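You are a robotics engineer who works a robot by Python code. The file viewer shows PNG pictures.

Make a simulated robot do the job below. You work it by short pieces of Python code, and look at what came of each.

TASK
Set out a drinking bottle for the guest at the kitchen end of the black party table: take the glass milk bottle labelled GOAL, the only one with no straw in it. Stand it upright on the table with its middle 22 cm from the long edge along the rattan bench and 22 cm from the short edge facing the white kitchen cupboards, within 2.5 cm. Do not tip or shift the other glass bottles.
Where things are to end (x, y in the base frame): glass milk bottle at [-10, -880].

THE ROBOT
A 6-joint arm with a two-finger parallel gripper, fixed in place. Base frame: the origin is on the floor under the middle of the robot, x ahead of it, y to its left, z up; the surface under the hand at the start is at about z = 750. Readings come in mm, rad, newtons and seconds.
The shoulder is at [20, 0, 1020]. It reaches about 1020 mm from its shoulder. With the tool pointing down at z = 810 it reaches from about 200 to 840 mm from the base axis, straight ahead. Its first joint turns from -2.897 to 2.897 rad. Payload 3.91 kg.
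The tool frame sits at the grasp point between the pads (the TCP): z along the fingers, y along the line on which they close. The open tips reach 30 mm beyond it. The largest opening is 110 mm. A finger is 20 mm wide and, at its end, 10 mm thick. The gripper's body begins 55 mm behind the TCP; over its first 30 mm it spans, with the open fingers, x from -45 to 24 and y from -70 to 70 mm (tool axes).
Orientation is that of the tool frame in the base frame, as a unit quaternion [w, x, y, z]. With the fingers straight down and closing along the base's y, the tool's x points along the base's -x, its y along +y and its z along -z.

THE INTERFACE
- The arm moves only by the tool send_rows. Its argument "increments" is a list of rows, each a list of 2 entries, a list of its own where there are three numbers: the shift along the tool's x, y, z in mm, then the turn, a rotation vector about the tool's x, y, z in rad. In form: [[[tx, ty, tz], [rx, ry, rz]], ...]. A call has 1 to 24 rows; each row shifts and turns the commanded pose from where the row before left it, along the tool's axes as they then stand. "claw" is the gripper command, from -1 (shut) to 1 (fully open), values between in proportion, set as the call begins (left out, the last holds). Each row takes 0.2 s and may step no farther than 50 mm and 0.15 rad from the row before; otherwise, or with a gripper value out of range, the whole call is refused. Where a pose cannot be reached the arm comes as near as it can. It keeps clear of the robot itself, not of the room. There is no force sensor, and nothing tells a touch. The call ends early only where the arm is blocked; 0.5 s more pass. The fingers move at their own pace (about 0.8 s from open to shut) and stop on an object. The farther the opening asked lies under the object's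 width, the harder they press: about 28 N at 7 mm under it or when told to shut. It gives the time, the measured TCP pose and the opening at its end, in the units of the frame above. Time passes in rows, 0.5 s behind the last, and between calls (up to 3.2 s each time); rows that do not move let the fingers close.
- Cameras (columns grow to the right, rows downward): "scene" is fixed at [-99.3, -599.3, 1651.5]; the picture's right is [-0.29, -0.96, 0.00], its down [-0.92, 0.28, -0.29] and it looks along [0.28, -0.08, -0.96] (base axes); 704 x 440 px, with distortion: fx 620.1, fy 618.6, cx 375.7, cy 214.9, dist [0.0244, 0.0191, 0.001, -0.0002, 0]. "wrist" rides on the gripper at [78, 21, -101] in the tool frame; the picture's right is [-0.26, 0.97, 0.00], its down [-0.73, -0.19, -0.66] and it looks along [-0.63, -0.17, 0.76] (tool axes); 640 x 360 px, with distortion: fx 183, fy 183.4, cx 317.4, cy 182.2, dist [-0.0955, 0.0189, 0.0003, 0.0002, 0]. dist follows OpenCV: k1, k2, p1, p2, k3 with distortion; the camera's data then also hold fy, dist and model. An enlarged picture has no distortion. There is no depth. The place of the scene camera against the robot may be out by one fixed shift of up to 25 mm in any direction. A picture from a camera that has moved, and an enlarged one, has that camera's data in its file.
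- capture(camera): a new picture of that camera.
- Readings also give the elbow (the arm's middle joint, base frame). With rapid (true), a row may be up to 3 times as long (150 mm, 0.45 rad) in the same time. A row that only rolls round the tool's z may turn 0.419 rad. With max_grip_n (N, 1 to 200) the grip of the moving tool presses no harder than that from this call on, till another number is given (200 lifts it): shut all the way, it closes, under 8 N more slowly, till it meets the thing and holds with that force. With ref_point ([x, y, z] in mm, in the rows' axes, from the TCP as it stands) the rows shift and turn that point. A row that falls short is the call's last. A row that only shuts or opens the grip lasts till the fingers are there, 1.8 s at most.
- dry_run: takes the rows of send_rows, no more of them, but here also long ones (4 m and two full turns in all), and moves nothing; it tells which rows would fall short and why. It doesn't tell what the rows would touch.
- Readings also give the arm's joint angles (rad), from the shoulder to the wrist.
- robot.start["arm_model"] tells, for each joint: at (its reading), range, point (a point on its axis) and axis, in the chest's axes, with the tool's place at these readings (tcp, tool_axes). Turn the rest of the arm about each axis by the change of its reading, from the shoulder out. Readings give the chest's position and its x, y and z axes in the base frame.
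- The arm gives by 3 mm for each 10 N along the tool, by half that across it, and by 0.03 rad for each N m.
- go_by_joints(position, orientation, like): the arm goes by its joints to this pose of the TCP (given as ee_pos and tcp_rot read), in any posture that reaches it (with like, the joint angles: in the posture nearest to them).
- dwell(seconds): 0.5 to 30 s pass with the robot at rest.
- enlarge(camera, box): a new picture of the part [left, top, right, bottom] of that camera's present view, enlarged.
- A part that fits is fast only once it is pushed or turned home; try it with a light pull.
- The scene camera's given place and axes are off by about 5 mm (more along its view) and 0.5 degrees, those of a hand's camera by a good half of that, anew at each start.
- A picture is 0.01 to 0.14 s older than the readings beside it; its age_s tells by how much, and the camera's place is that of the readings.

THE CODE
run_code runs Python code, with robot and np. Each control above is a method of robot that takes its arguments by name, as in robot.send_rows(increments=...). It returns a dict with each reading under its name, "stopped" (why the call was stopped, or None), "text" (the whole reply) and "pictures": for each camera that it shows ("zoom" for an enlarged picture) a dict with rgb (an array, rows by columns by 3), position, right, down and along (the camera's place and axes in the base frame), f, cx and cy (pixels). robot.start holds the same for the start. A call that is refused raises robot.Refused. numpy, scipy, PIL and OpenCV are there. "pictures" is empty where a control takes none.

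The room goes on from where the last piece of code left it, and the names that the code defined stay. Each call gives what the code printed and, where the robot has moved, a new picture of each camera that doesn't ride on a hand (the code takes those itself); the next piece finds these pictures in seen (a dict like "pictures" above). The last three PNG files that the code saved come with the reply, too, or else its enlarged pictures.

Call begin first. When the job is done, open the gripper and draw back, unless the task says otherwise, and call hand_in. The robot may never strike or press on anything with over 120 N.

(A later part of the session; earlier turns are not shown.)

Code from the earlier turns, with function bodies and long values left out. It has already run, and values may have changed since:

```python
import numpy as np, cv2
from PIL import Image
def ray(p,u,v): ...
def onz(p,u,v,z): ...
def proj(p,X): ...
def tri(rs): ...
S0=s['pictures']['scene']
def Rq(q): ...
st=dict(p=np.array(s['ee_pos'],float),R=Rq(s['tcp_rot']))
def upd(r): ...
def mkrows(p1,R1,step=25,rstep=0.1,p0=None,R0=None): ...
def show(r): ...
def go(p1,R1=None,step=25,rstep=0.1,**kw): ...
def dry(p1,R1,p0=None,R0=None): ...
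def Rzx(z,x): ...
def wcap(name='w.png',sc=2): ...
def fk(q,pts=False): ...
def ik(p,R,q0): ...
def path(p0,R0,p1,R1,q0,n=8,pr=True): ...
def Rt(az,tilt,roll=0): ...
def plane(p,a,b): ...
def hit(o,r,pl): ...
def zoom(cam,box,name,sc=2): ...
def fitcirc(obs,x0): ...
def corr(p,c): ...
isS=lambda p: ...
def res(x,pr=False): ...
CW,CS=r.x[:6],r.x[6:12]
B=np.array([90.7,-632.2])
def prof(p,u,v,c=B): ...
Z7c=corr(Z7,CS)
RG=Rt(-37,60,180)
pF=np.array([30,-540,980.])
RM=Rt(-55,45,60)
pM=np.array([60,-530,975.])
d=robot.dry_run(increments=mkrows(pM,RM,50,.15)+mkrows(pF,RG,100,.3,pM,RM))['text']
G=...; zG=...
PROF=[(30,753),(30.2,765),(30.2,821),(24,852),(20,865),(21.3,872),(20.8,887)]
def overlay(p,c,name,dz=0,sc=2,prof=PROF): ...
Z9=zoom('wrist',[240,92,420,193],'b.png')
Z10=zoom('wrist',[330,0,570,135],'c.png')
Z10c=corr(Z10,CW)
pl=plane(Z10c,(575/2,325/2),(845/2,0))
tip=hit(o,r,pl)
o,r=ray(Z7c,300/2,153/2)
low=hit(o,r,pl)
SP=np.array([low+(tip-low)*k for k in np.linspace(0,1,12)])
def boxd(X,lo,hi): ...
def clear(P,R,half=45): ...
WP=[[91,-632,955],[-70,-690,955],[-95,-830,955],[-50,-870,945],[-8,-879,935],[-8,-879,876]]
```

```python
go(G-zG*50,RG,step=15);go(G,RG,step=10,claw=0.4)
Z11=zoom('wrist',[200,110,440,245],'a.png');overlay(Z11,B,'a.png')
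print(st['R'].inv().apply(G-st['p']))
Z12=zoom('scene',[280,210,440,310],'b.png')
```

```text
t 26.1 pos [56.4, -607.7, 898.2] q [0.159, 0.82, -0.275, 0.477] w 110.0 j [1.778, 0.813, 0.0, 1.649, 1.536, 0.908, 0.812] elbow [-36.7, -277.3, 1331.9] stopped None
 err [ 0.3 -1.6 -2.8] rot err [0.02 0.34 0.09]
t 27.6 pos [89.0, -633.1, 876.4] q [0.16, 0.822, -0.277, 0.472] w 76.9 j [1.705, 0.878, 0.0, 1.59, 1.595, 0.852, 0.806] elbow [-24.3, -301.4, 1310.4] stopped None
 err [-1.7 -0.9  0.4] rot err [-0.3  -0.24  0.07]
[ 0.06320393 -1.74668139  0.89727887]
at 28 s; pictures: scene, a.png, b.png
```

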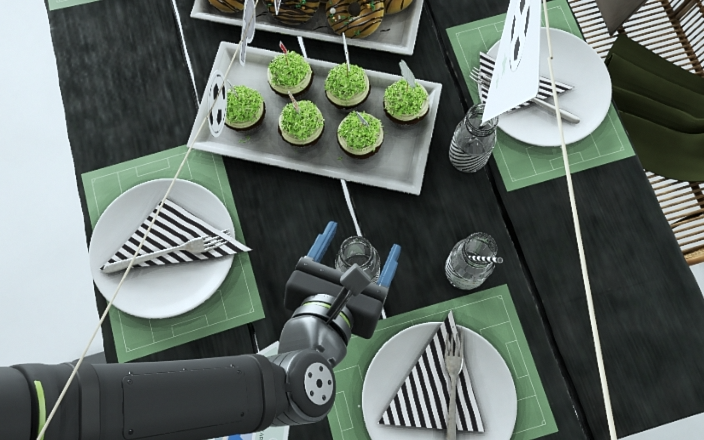

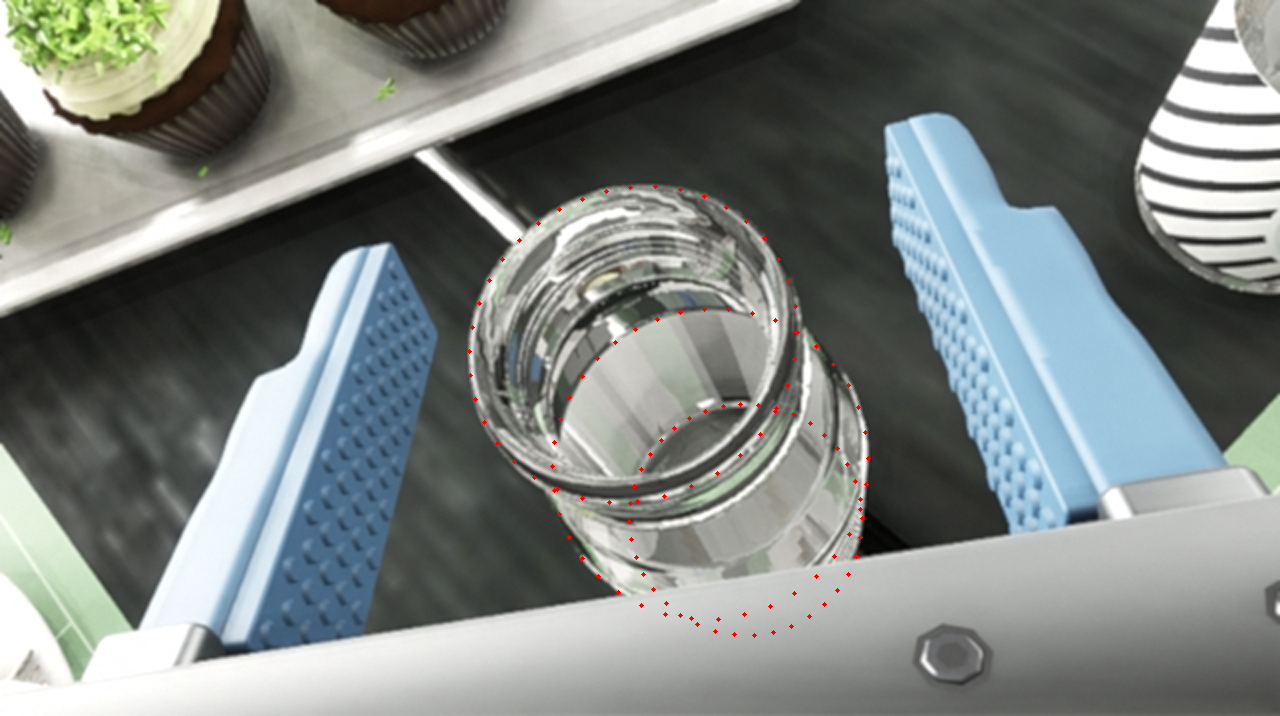

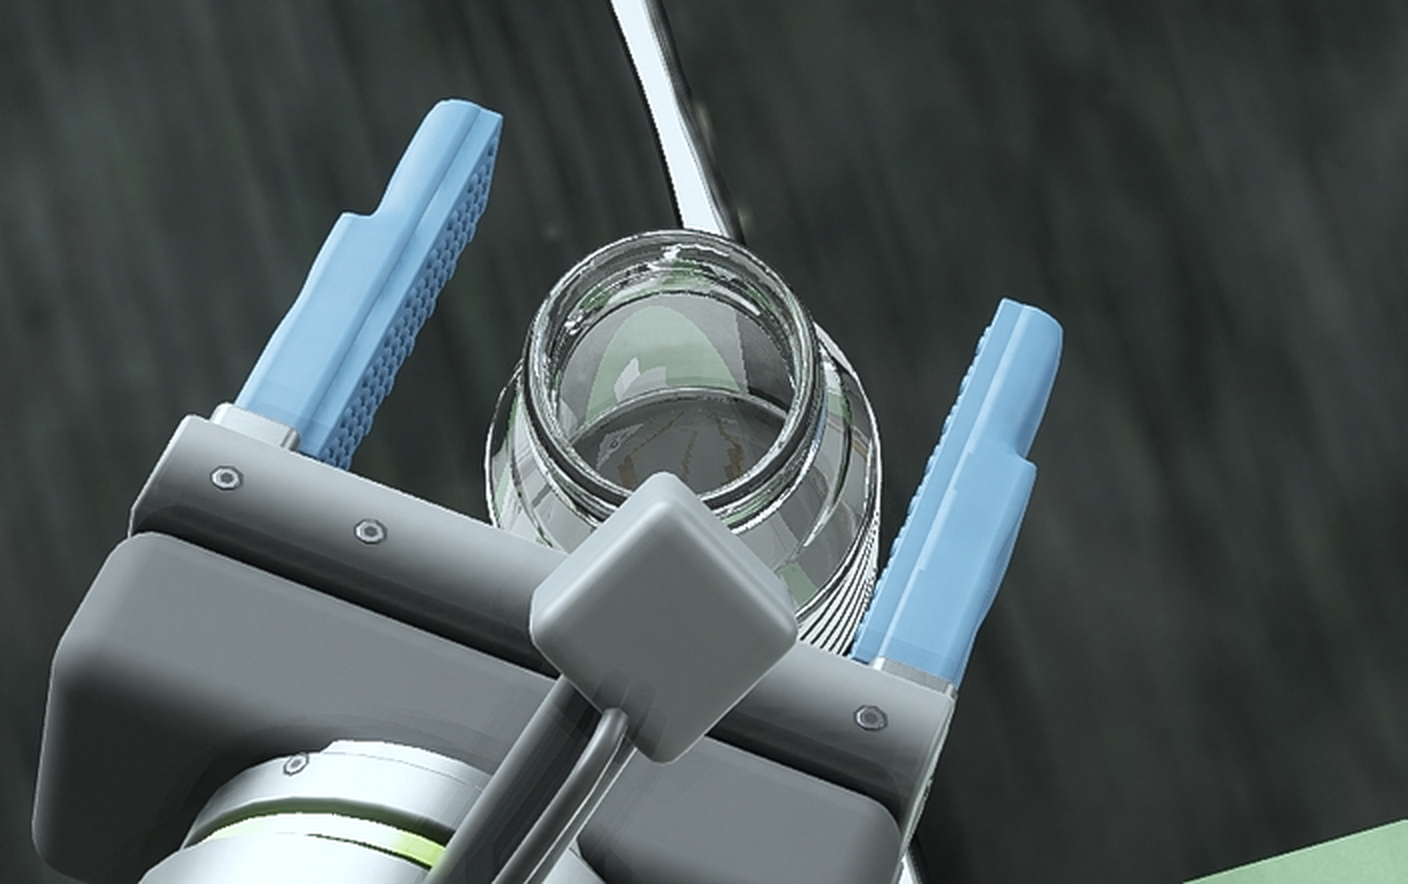

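```python
Z0r=[[0,0,0],[0,0,0]]
r=robot.send_rows(increments=[Z0r]*2,claw=-0.08);upd(r);show(r)
r=robot.send_rows(increments=[Z0r]*6,claw=-1,max_grip_n=28);upd(r);show(r)
Pg=st['p'].copy();Rg=st['R']
Z13=zoom('wrist',[200,110,440,245],'a.png');overlay(Z13,B,'a.png')
go(Pg+[0,0,20],RG,step=5)
Z14=zoom('wrist',[200,110,440,245],'b.png');overlay(Z14,B+(st['p']-Pg)[:2],'b.png',dz=st['p'][2]-Pg[2])
```

```text
t 28.5 pos [89.0, -633.1, 876.4] q [0.16, 0.822, -0.277, 0.472] w 51.2 j [1.705, 0.878, 0.0, 1.59, 1.595, 0.852, 0.806] elbow [-24.3, -301.4, 1310.4] stopped None
t 30.3 pos [89.1, -633.1, 876.4] q [0.16, 0.822, -0.276, 0.472] w 43.0 j [1.705, 0.878, 0.0, 1.59, 1.597, 0.85, 0.803] elbow [-24.3, -301.4, 1310.4] stopped None
t 31.5 pos [90.9, -633.5, 896.4] q [0.16, 0.82, -0.277, 0.475] w 43.0 j [1.705, 0.841, 0.0, 1.593, 1.574, 0.857, 0.846] elbow [-20.9, -289.2, 1321.4] stopped None
 err [ 1.8 -0.4  0. ] rot err [-0.24  0.15  0.19]
at 32 s; pictures: scene, a.png, b.png
```

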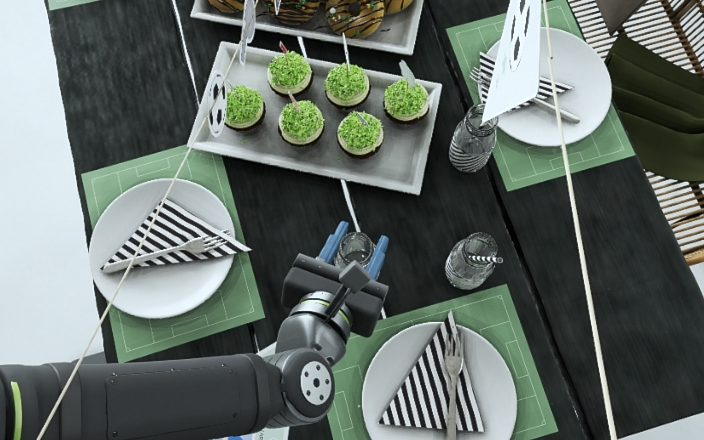

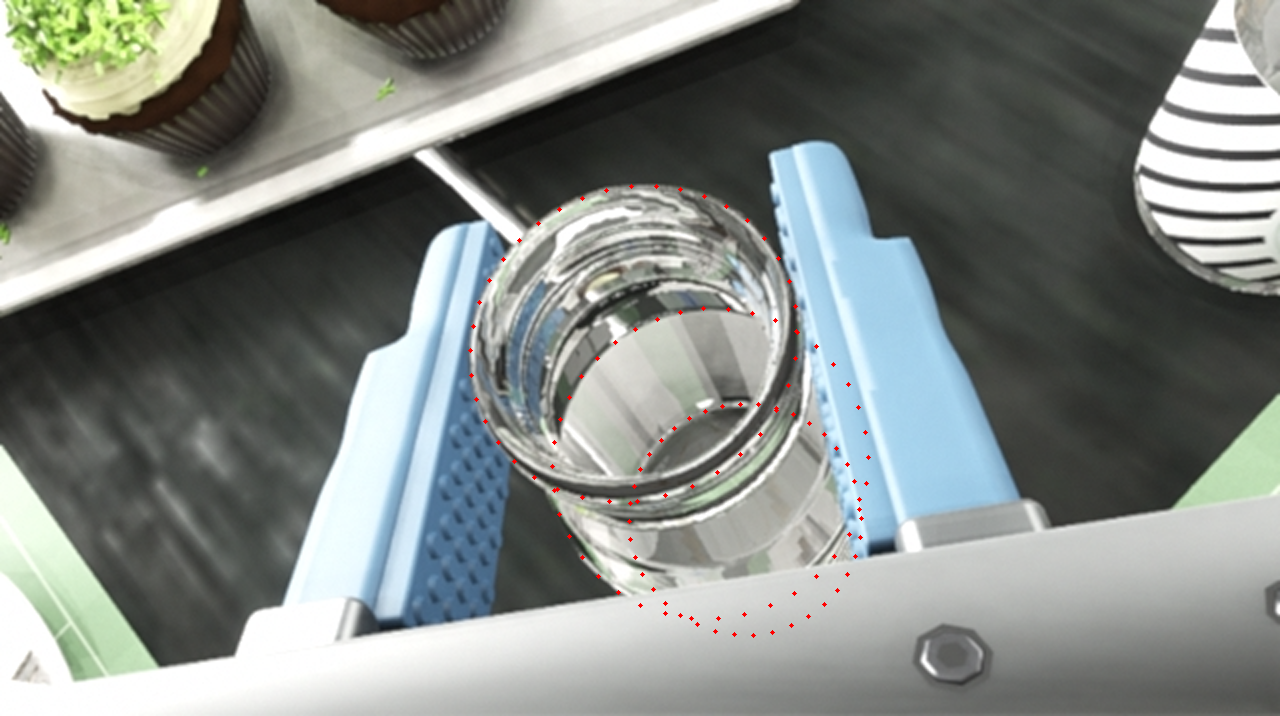

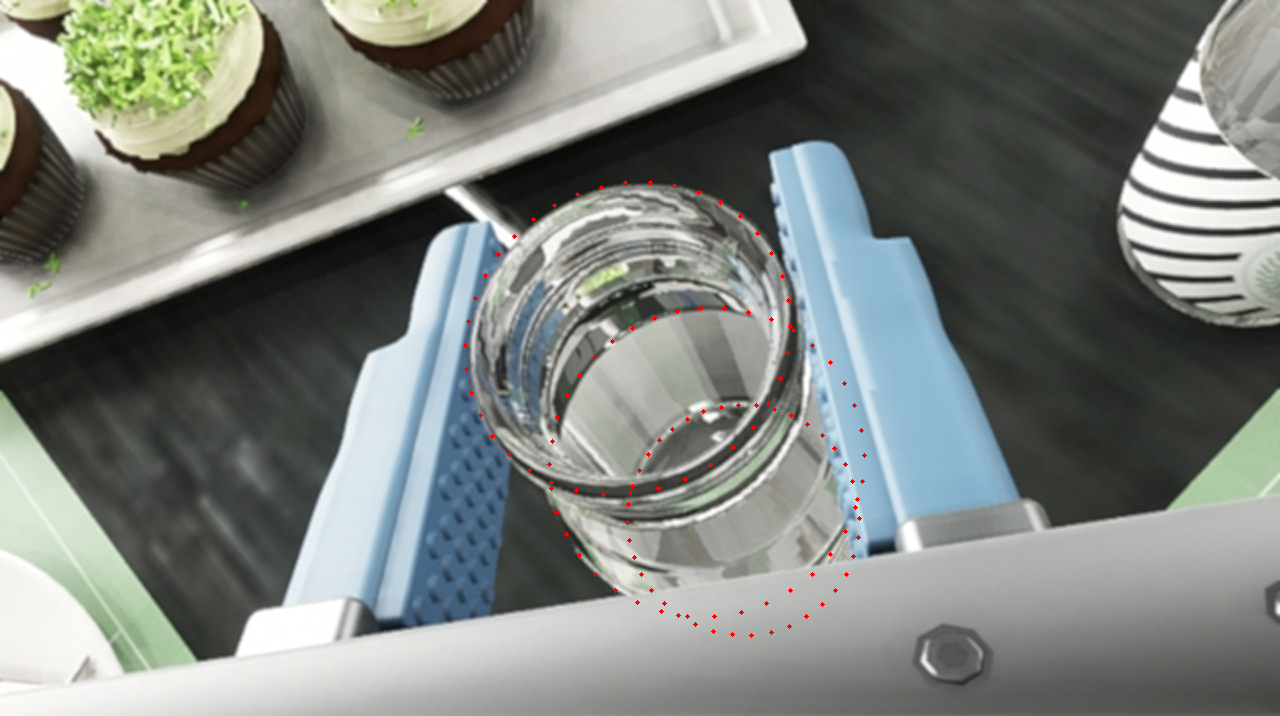

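```python
W_=[[91,-633,960],[-70,-690,960],[-95,-830,960]]
rows=[];p0=st['p'];R0=st['R']
for P in W_+[[-50,-870,950],[-8,-879,935],[-8,-879,876]]:
    rows+=mkrows(P,RG,70,.15,p0,R0);p0=np.array(P,float);R0=RG
d=robot.dry_run(increments=rows)['text'];print(d)
if 'every row' in d:
    go(W_[0],RG,step=12);go(W_[1],RG,step=15);go(W_[2],RG,step=15)
    W6=wcap()
```

```text
every row is in reach
t 33.1 pos [90.8, -631.5, 961.1] q [0.157, 0.821, -0.273, 0.476] w 43.0 j [1.707, 0.723, 0.0, 1.59, 1.463, 0.869, 1.009] elbow [-17.0, -253.0, 1356.4] stopped None
 err [-0.2  1.5  1.1] rot err [ 0.31  0.17 -0.04]
t 35.9 pos [-69.3, -688.9, 960.8] q [0.158, 0.822, -0.275, 0.472] w 43.0 j [1.95, 0.894, 0.0, 1.257, 1.229, 1.086, 1.15] elbow [-94.8, -285.0, 1307.3] stopped None
 err [0.7 1.1 0.8] rot err [-0.   -0.27 -0.01]
t 38.2 pos [-95.0, -832.1, 960.2] q [0.16, 0.821, -0.272, 0.476] w 43.0 j [1.913, 1.239, 0.0, 0.571, 1.101, 1.192, 1.501] elbow [-108.5, -366.8, 1184.1] stopped None
 err [ 0.  -2.1  0.2] rot err [ 0.08  0.28 -0.29]
at 38 s; pictures: scene, w.png
```

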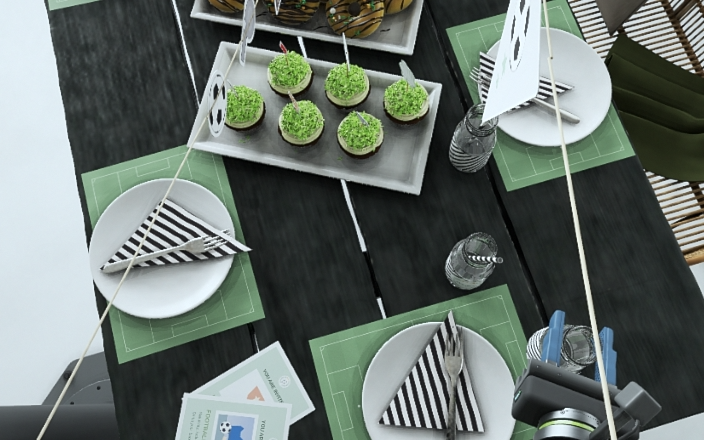

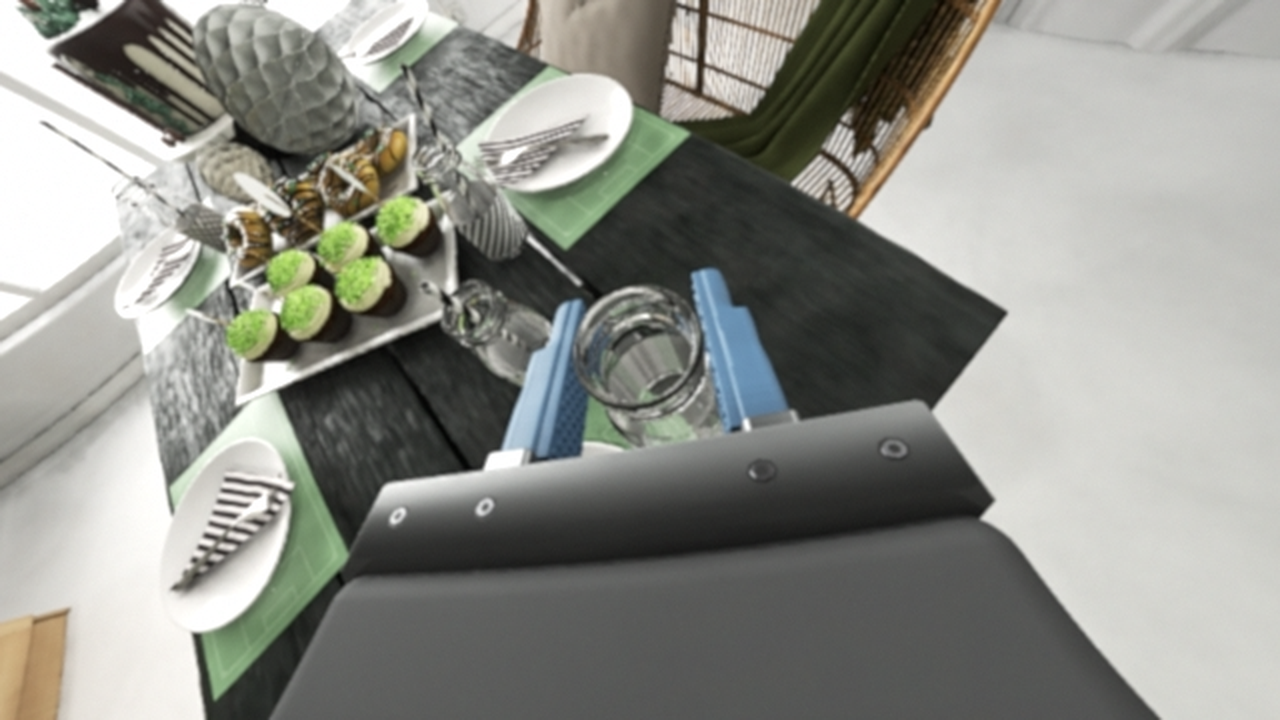

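```python
Z15=zoom('wrist',[330,60,550,210],'a.png')
W6c=corr(W6,CW)
for uv in [(1006,313),(935,405),(850,217),(790,182),(690,135),(530,55),(567,248)]: print(uv,onz(W6c,uv[0]/2-.25,uv[1]/2-.25,752).round(1))
go([-55,-875,945],RG,step=12);go([-9,-878,915],RG,step=10)
Z16=zoom('wrist',[200,110,440,245],'b.png');overlay(Z16,B+(st['p']-Pg)[:2],'b.png',dz=st['p'][2]-Pg[2])
Z17=zoom('scene',[420,220,660,370],'c.png')
```

```text
(1006, 313) [ -223.6 -1093.    752. ]
(935, 405) [-223.6 -985.2  752. ]
(850, 217) [  -65.5 -1095.7   752. ]
(790, 182) [    7.5 -1097.7   752. ]
(690, 135) [  145.4 -1091.8   752. ]
(530, 55) [  503.7 -1099.9   752. ]
(567, 248) [ 147.6 -888.4  752. ]
t 40.0 pos [-55.3, -873.3, 944.8] q [0.159, 0.82, -0.278, 0.475] w 43.0 j [1.847, 1.367, 0.0, 0.351, 1.065, 1.175, 1.634] elbow [-87.7, -391.6, 1132.9] stopped None
 err [-0.3  1.7 -0.2] rot err [-0.2   0.1   0.34]
t 41.6 pos [-10.0, -879.0, 914.6] q [0.157, 0.823, -0.275, 0.472] w 43.0 j [1.789, 1.382, 0.0, 0.394, 1.079, 1.103, 1.604] elbow [-68.2, -395.1, 1129.4] stopped None
 err [-1.  -1.  -0.4] rot err [ 0.11 -0.35  0.02]
at 42 s; pictures: scene, a.png, b.png, c.png
```

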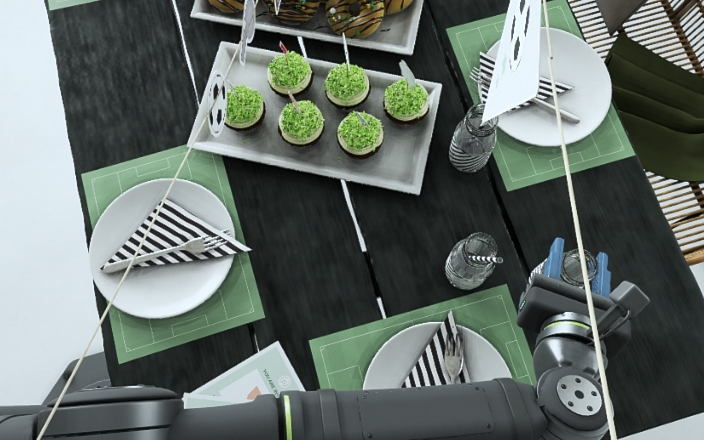

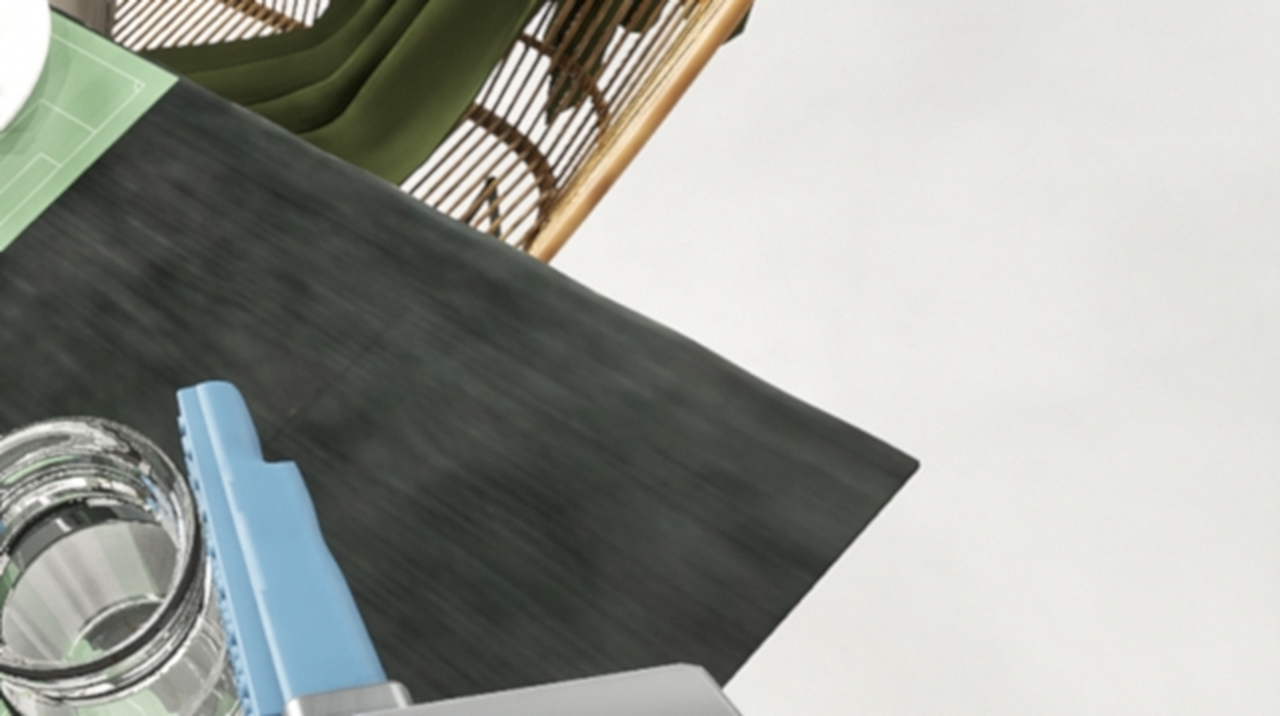

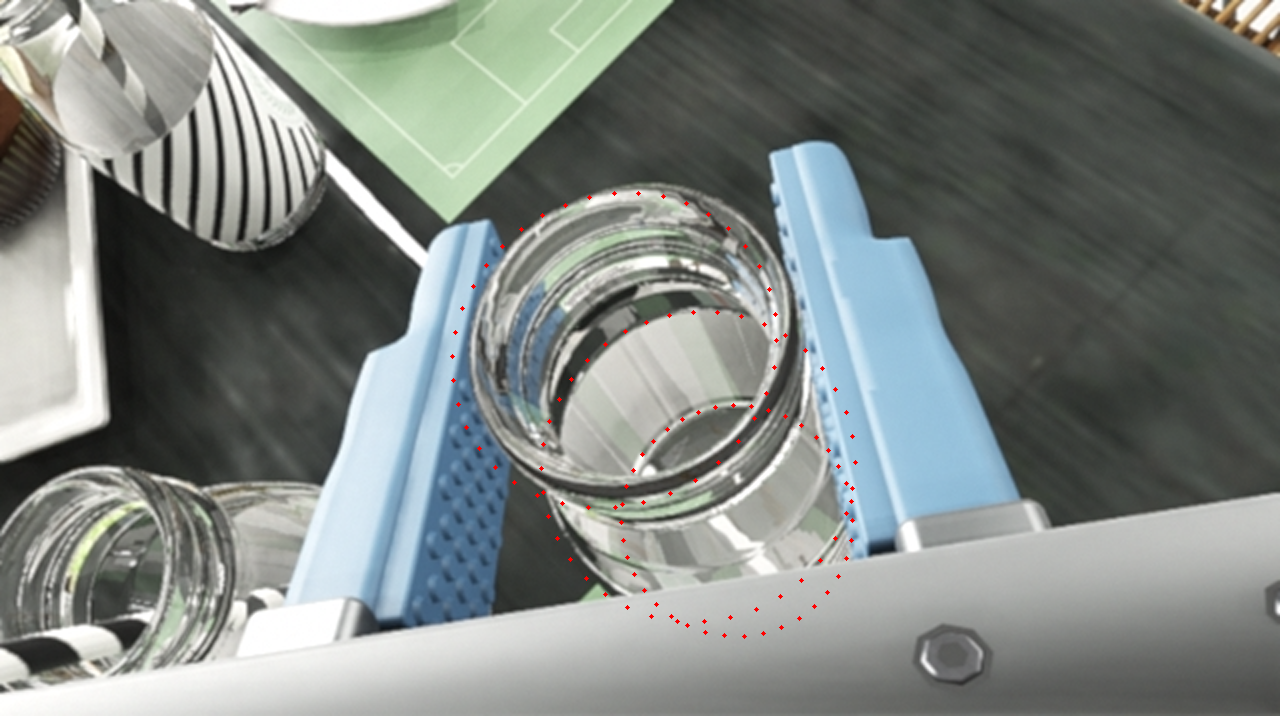

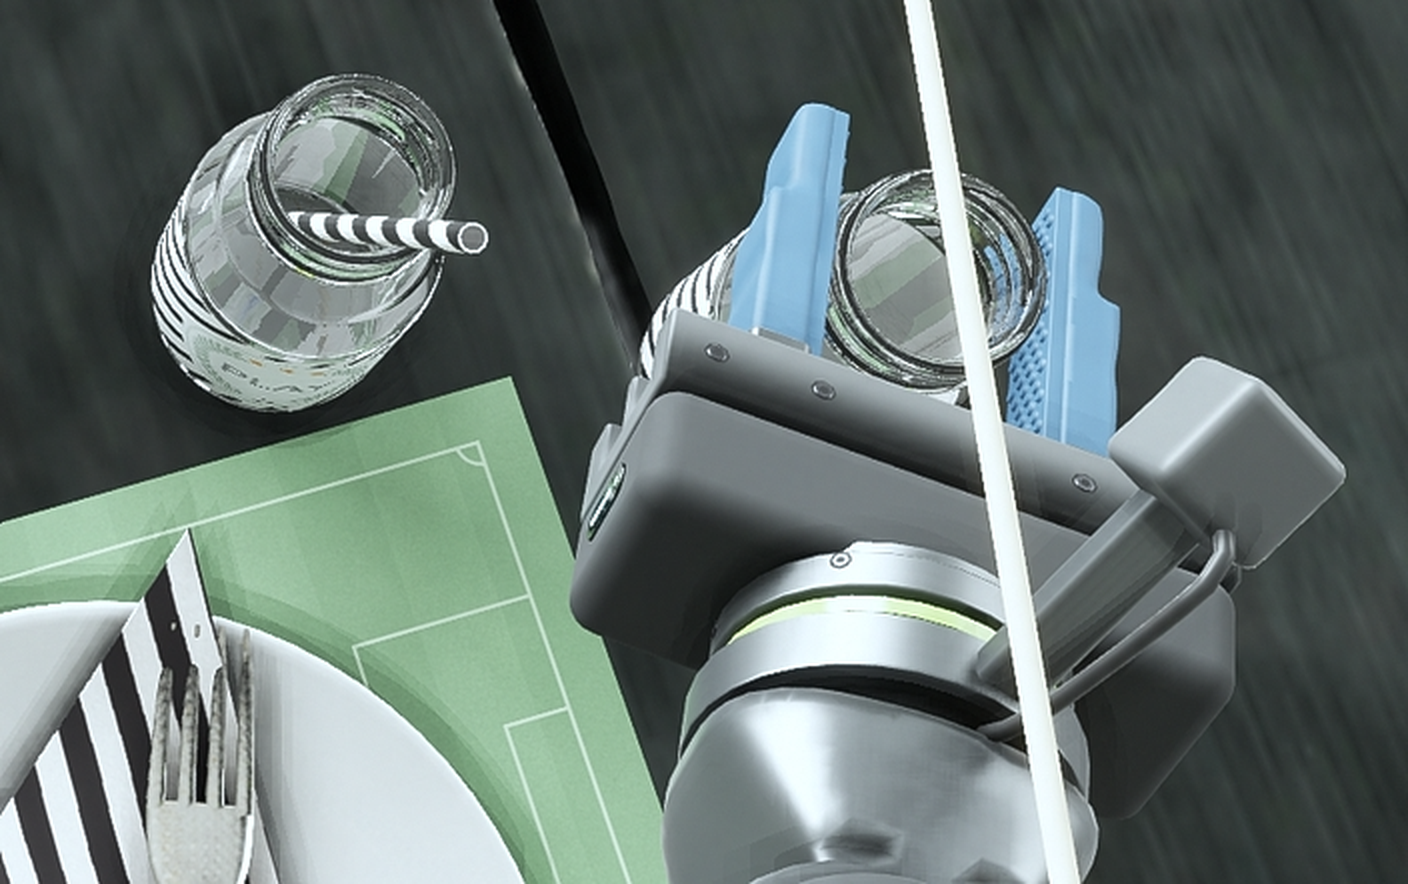

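```python
go([-9,-879,884],RG,step=6)
go([-9,-879,875.3],RG,step=2)
Z18=zoom('wrist',[200,110,440,245],'b.png')
Z19=zoom('scene',[420,220,660,370],'c.png')
```

```text
t 43.1 pos [-7.1, -879.0, 883.4] q [0.16, 0.821, -0.273, 0.476] w 43.0 j [1.787, 1.419, 0.0, 0.401, 1.11, 1.079, 1.55] elbow [-64.6, -398.4, 1113.7] stopped None
 err [ 1.9  0.  -0.6] rot err [ 0.02  0.26 -0.2 ]
t 44.4 pos [-9.8, -878.4, 876.7] q [0.157, 0.823, -0.275, 0.472] w 43.0 j [1.791, 1.431, 0.0, 0.389, 1.098, 1.084, 1.559] elbow [-68.8, -403.4, 1108.7] stopped None
 err [-0.8  0.6  1.4] rot err [ 0.11 -0.35  0.02]
at 44 s; pictures: scene, b.png, c.png
```

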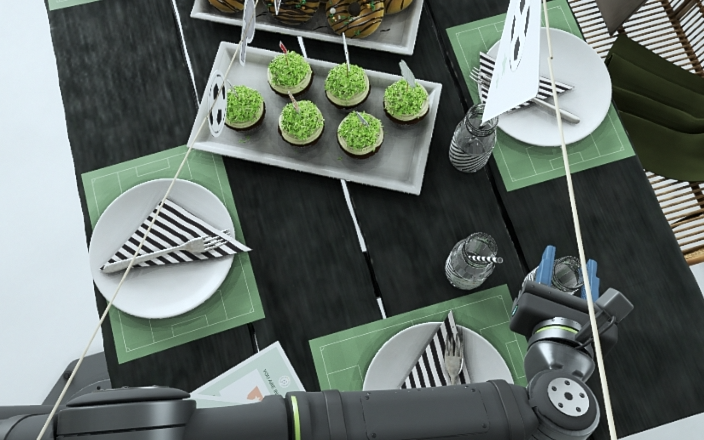

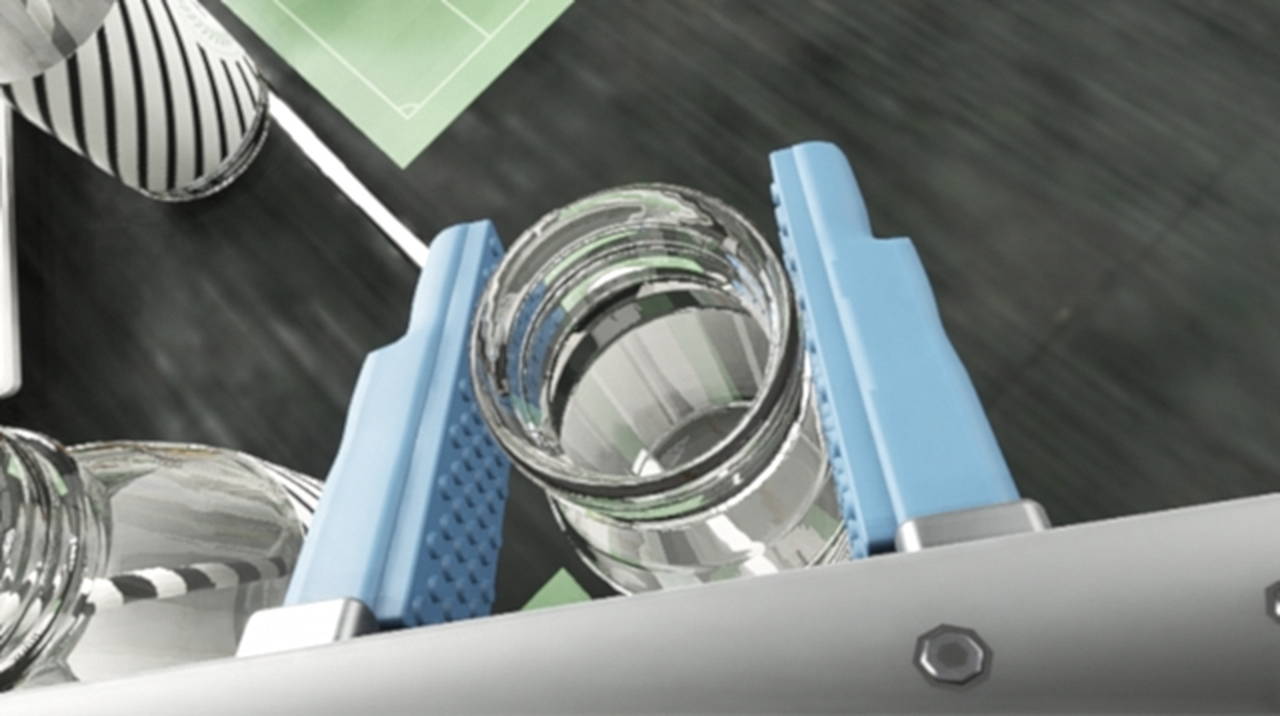

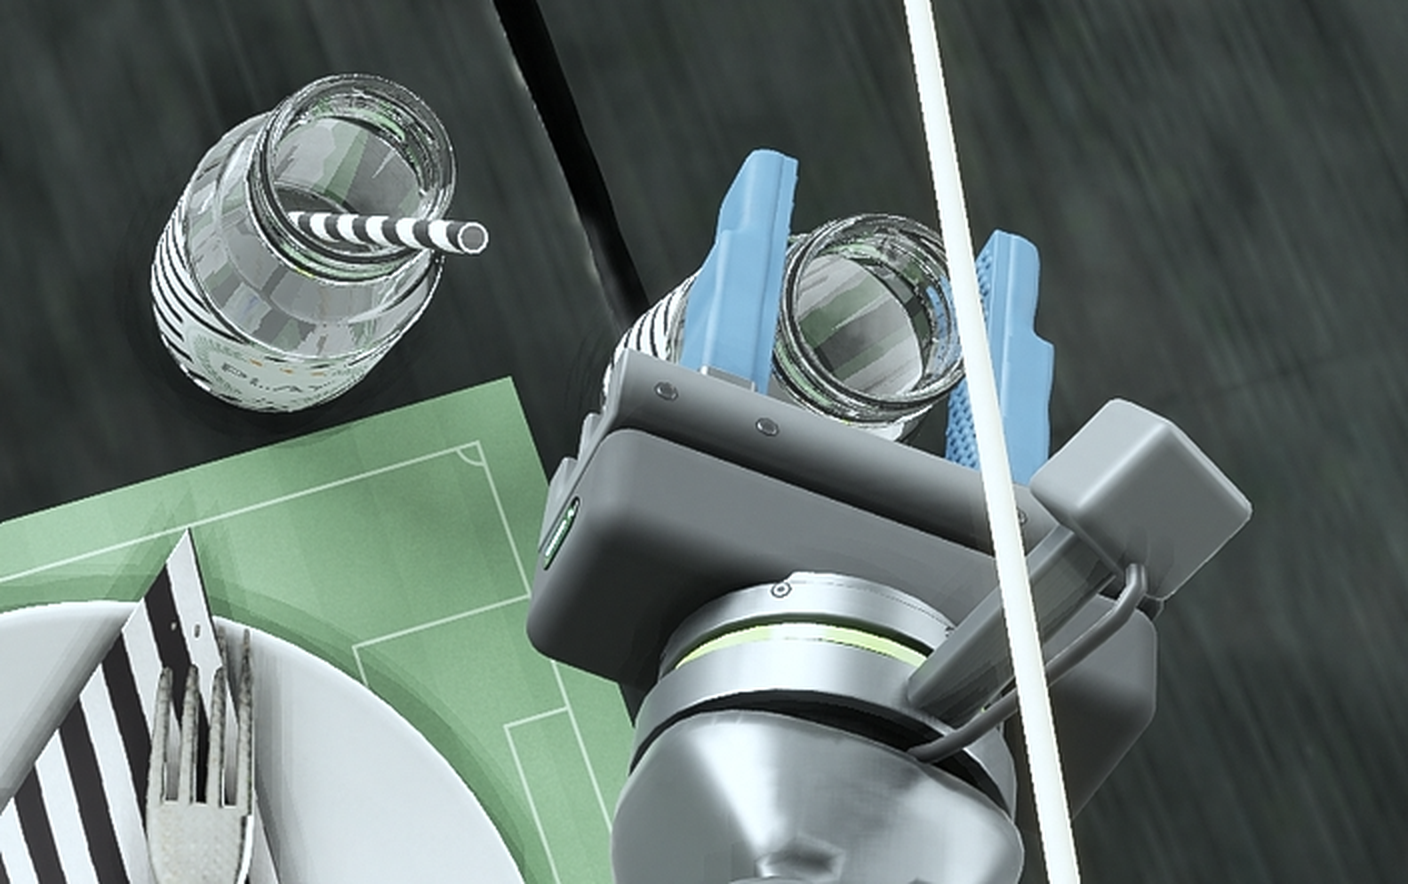

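```python
def shift(a,b,box):
    x0,y0,x1,y1=box;A=cv2.cvtColor(a['rgb'],cv2.COLOR_RGB2GRAY).astype(np.float32);Bq=cv2.cvtColor(b['rgb'],cv2.COLOR_RGB2GRAY).astype(np.float32)
    M=np.float32([[1,0,x0],[0,1,y0]])
    _,M=cv2.findTransformECC(A[y0:y1,x0:x1].copy(),Bq,M,cv2.MOTION_TRANSLATION);return (M[:,2]-[x0,y0]).round(2)
print('rim in hand 16->18',shift(Z16,Z18,(270,215,370,262)))
r=robot.send_rows(increments=[[st['R'].inv().apply([0,0,-.75]).tolist(),[0,0,0]]]*2);upd(r);show(r)
Z20=zoom('wrist',[200,110,440,245],'b.png')
Z21=zoom('scene',[420,220,660,370],'c.png')
print('rim in hand 18->20',shift(Z18,Z20,(270,215,370,262)),'mat',shift(Z18,Z20,(170,20,240,90)))
print('scene: rim',shift(Z19,Z21,(405,105,465,135)),'hand',shift(Z19,Z21,(330,280,450,340)))
```

```text
rim in hand 16->18 [ 0.23 -0.15]
t 44.9 pos [-9.9, -878.3, 876.7] q [0.157, 0.823, -0.274, 0.472] w 43.0 j [1.791, 1.431, 0.0, 0.389, 1.1, 1.084, 1.557] elbow [-73.9, -399.0, 1108.1] stopped None
rim in hand 18->20 [-0.05 -0.04] mat [0.08 0.23]
scene: rim [-0.07 -0.  ] hand [-0.44  0.31]
at 45 s; pictures: scene, b.png, c.png
```

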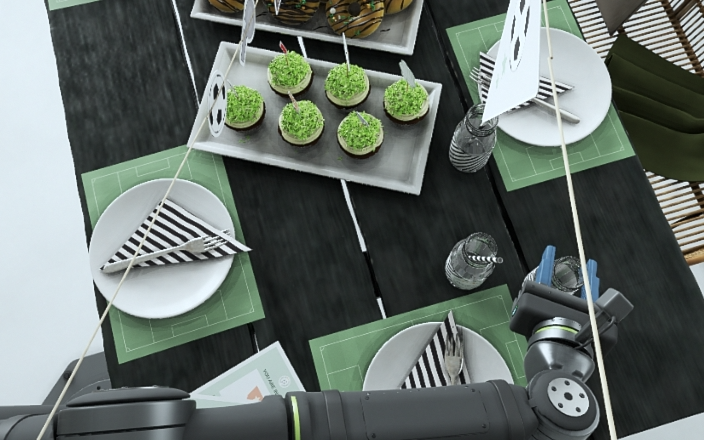

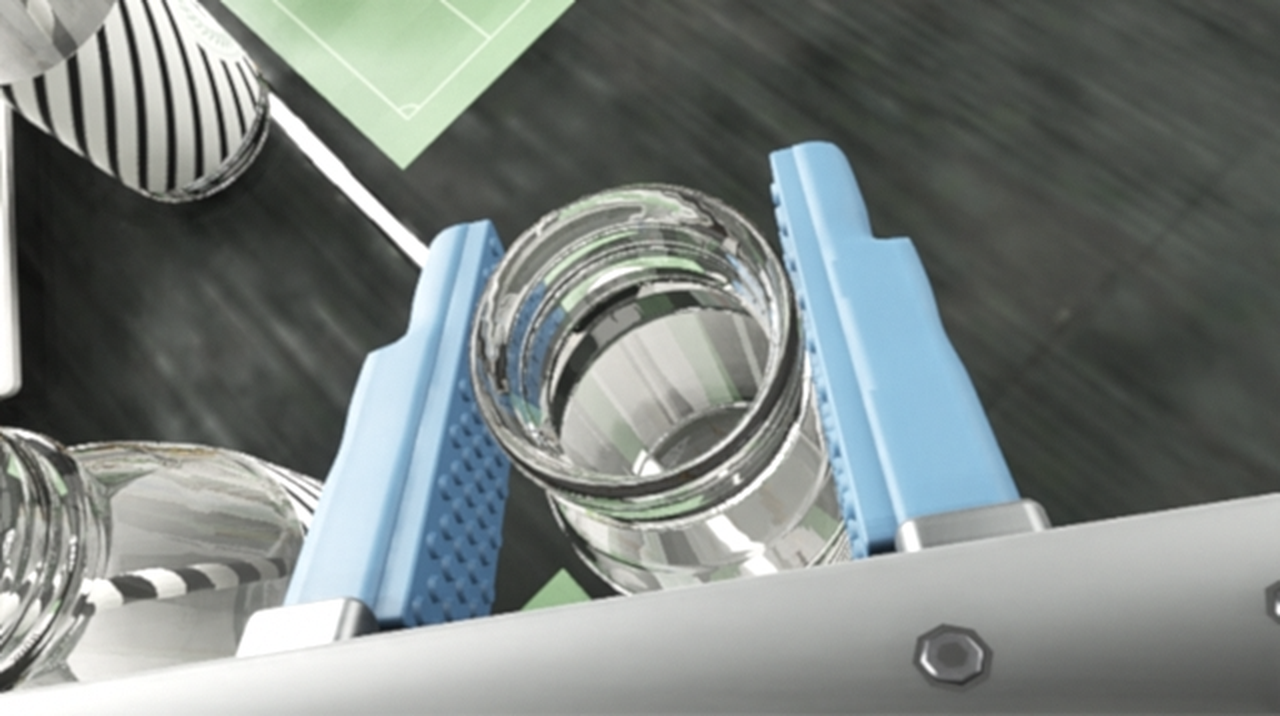

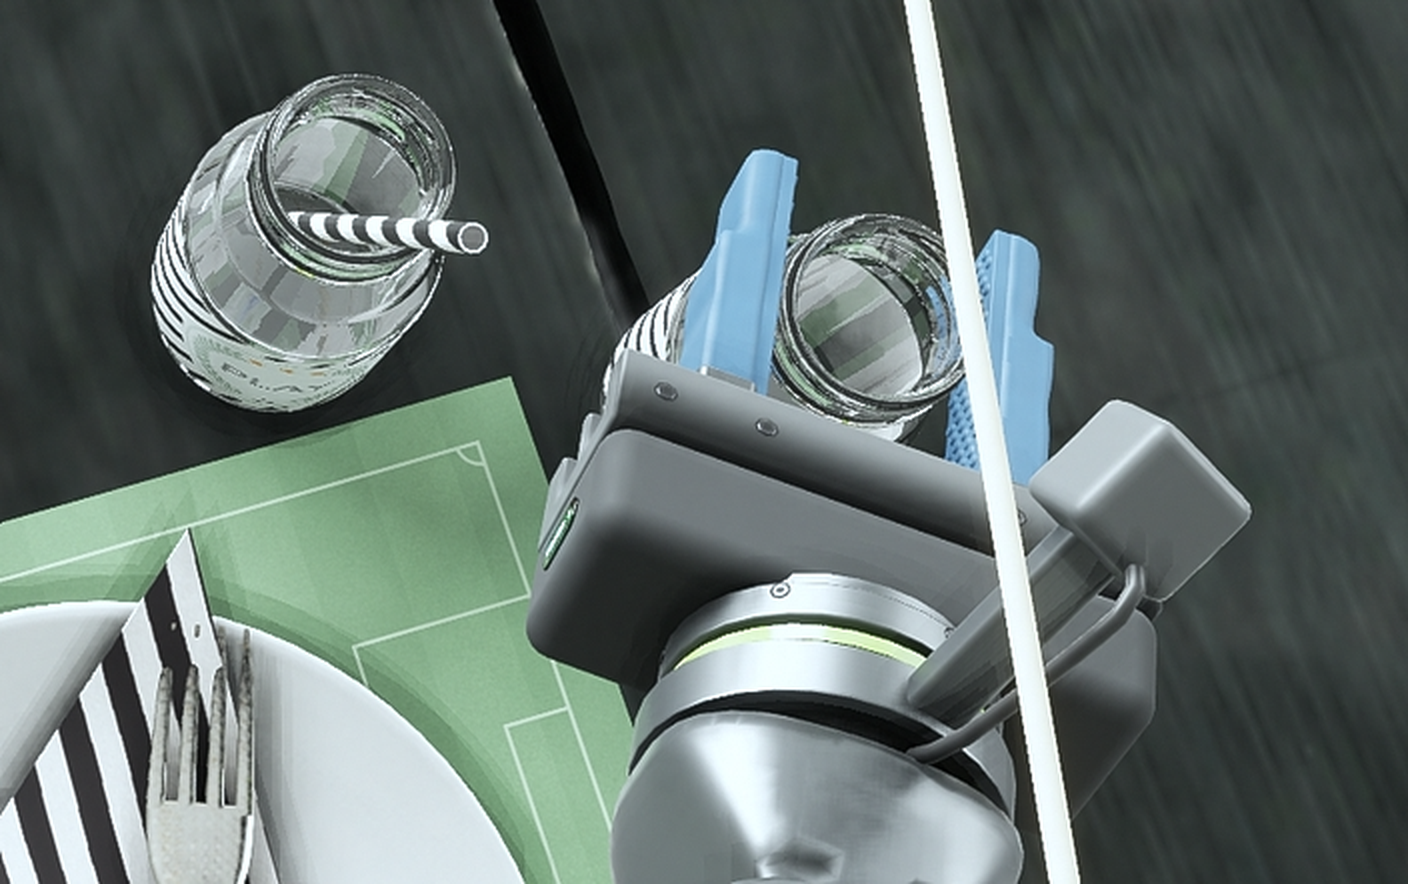

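```python
r=robot.send_rows(increments=[Z0r]*4,claw=-0.05);upd(r);show(r)
r=robot.send_rows(increments=[Z0r]*4,claw=0.4);upd(r);show(r)
Z22=zoom('wrist',[200,110,440,245],'b.png')
Z23=zoom('scene',[420,220,660,370],'c.png')
```

```text
t 46.1 pos [-9.4, -879.7, 874.9] q [0.156, 0.823, -0.273, 0.473] w 51.9 j [1.789, 1.438, 0.0, 0.382, 1.1, 1.082, 1.557] elbow [-70.8, -404.5, 1103.8] stopped None
t 47.5 pos [-9.4, -879.6, 874.9] q [0.156, 0.823, -0.273, 0.473] w 76.9 j [1.789, 1.438, 0.0, 0.382, 1.1, 1.082, 1.557] elbow [-70.8, -404.5, 1103.8] stopped None
at 48 s; pictures: scene, b.png, c.png
```

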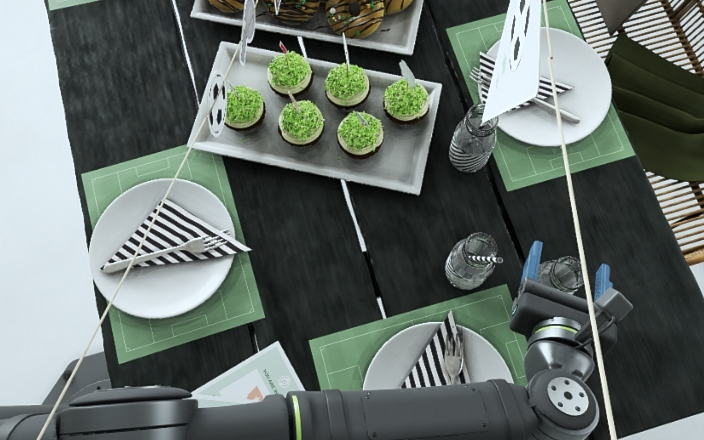

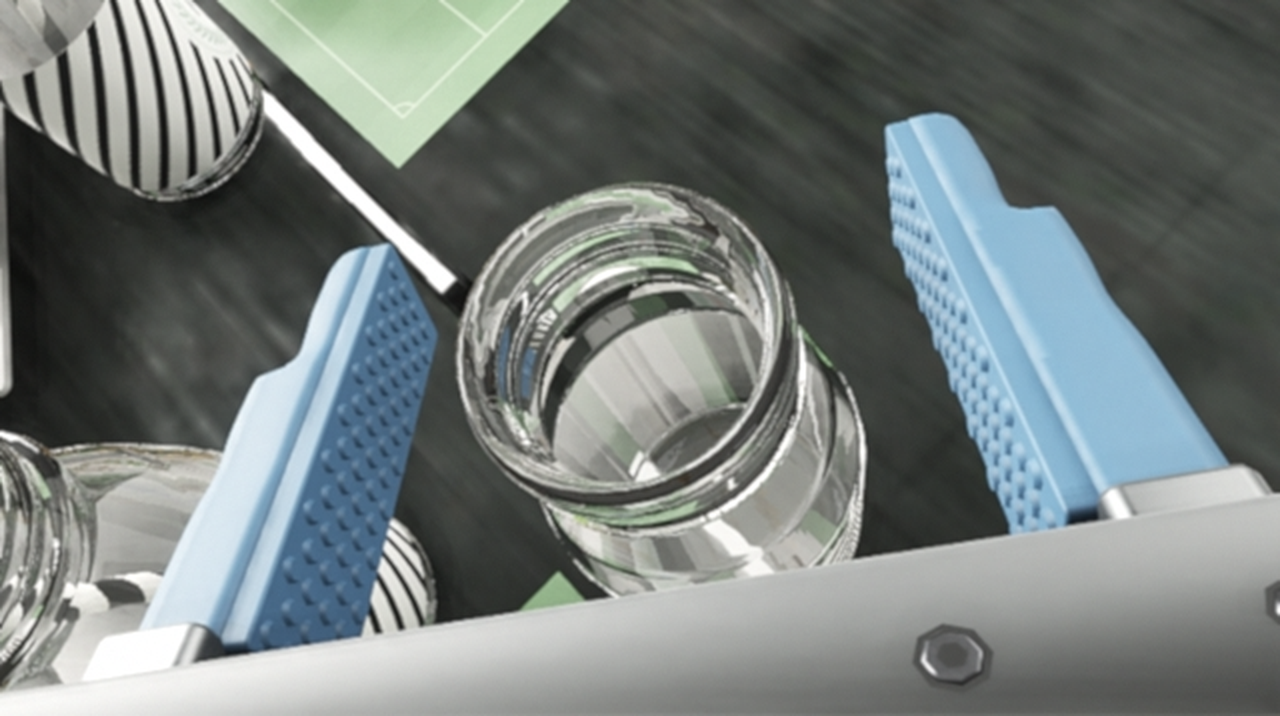

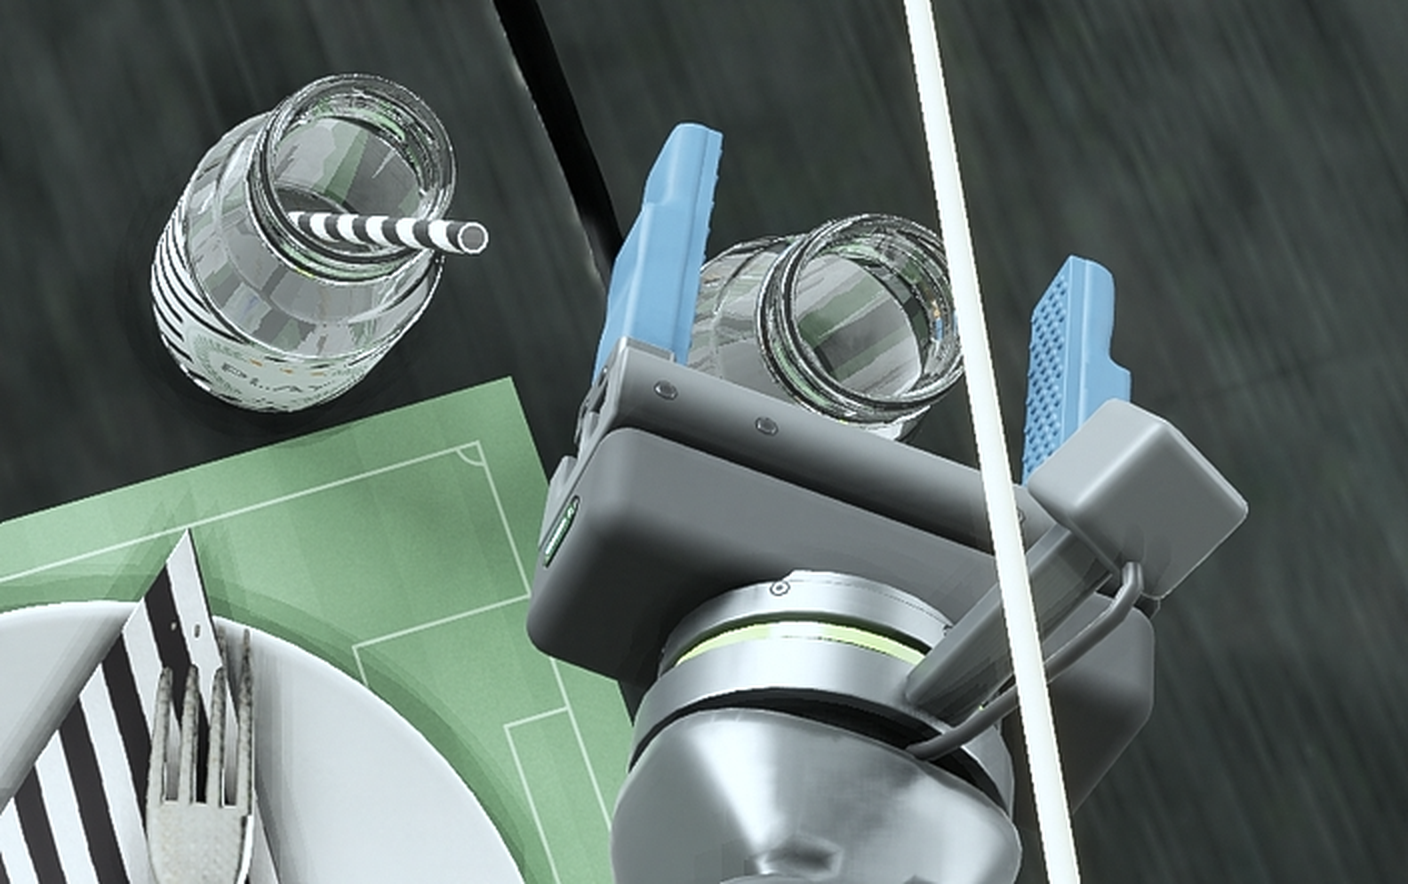

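```python
P0=st['p'].copy()
go(P0-zG*130,RG,step=12)
go(st['p']+[-15,10,30],RG,step=12,claw=1)
robot.dwell(seconds=2)
BF=np.array([-8.5,-878.5])
Z24=zoom('wrist',[240,100,420,201],'a.png');overlay(Z24,BF,'a.png')
Z25=zoom('scene',[420,220,660,370],'b.png');overlay(Z25,BF,'b.png')
Sn=robot.capture(camera='scene')['pictures']['scene']
Image.fromarray(cv2.addWeighted(S0['rgb'],.5,Sn['rgb'],.5,0)).resize((1408,880),Image.LANCZOS).save('c.png')
for n,bx in dict(b2=(445,232,505,292),b3=(448,110,498,175),plate=(365,310,470,380),tray=(260,50,430,190),plate3=(480,110,610,150)).items(): print(n,shift(S0,Sn,bx))
```

```text
t 50.1 pos [-99.2, -810.6, 939.2] q [0.16, 0.821, -0.278, 0.473] w 76.9 j [1.925, 1.201, 0.0, 0.698, 1.126, 1.155, 1.419] elbow [-113.6, -357.0, 1198.9] stopped None
 err [ 0.1  1.2 -0.7] rot err [-0.34 -0.11  0.22]
t 51.2 pos [-115.5, -800.6, 969.5] q [0.158, 0.82, -0.275, 0.477] w 109.9 j [1.953, 1.159, 0.0, 0.705, 1.117, 1.204, 1.435] elbow [-120.0, -346.0, 1216.6] stopped None
 err [-1.3  0.   0.3] rot err [0.12 0.31 0.15]
b2 [ 0.03 -0.06]
b3 [-0.08  0.09]
plate [-0.06 -0.21]
tray [0.   0.02]
plate3 [0.   0.02]
at 53 s; pictures: scene, a.png, b.png, c.png
```

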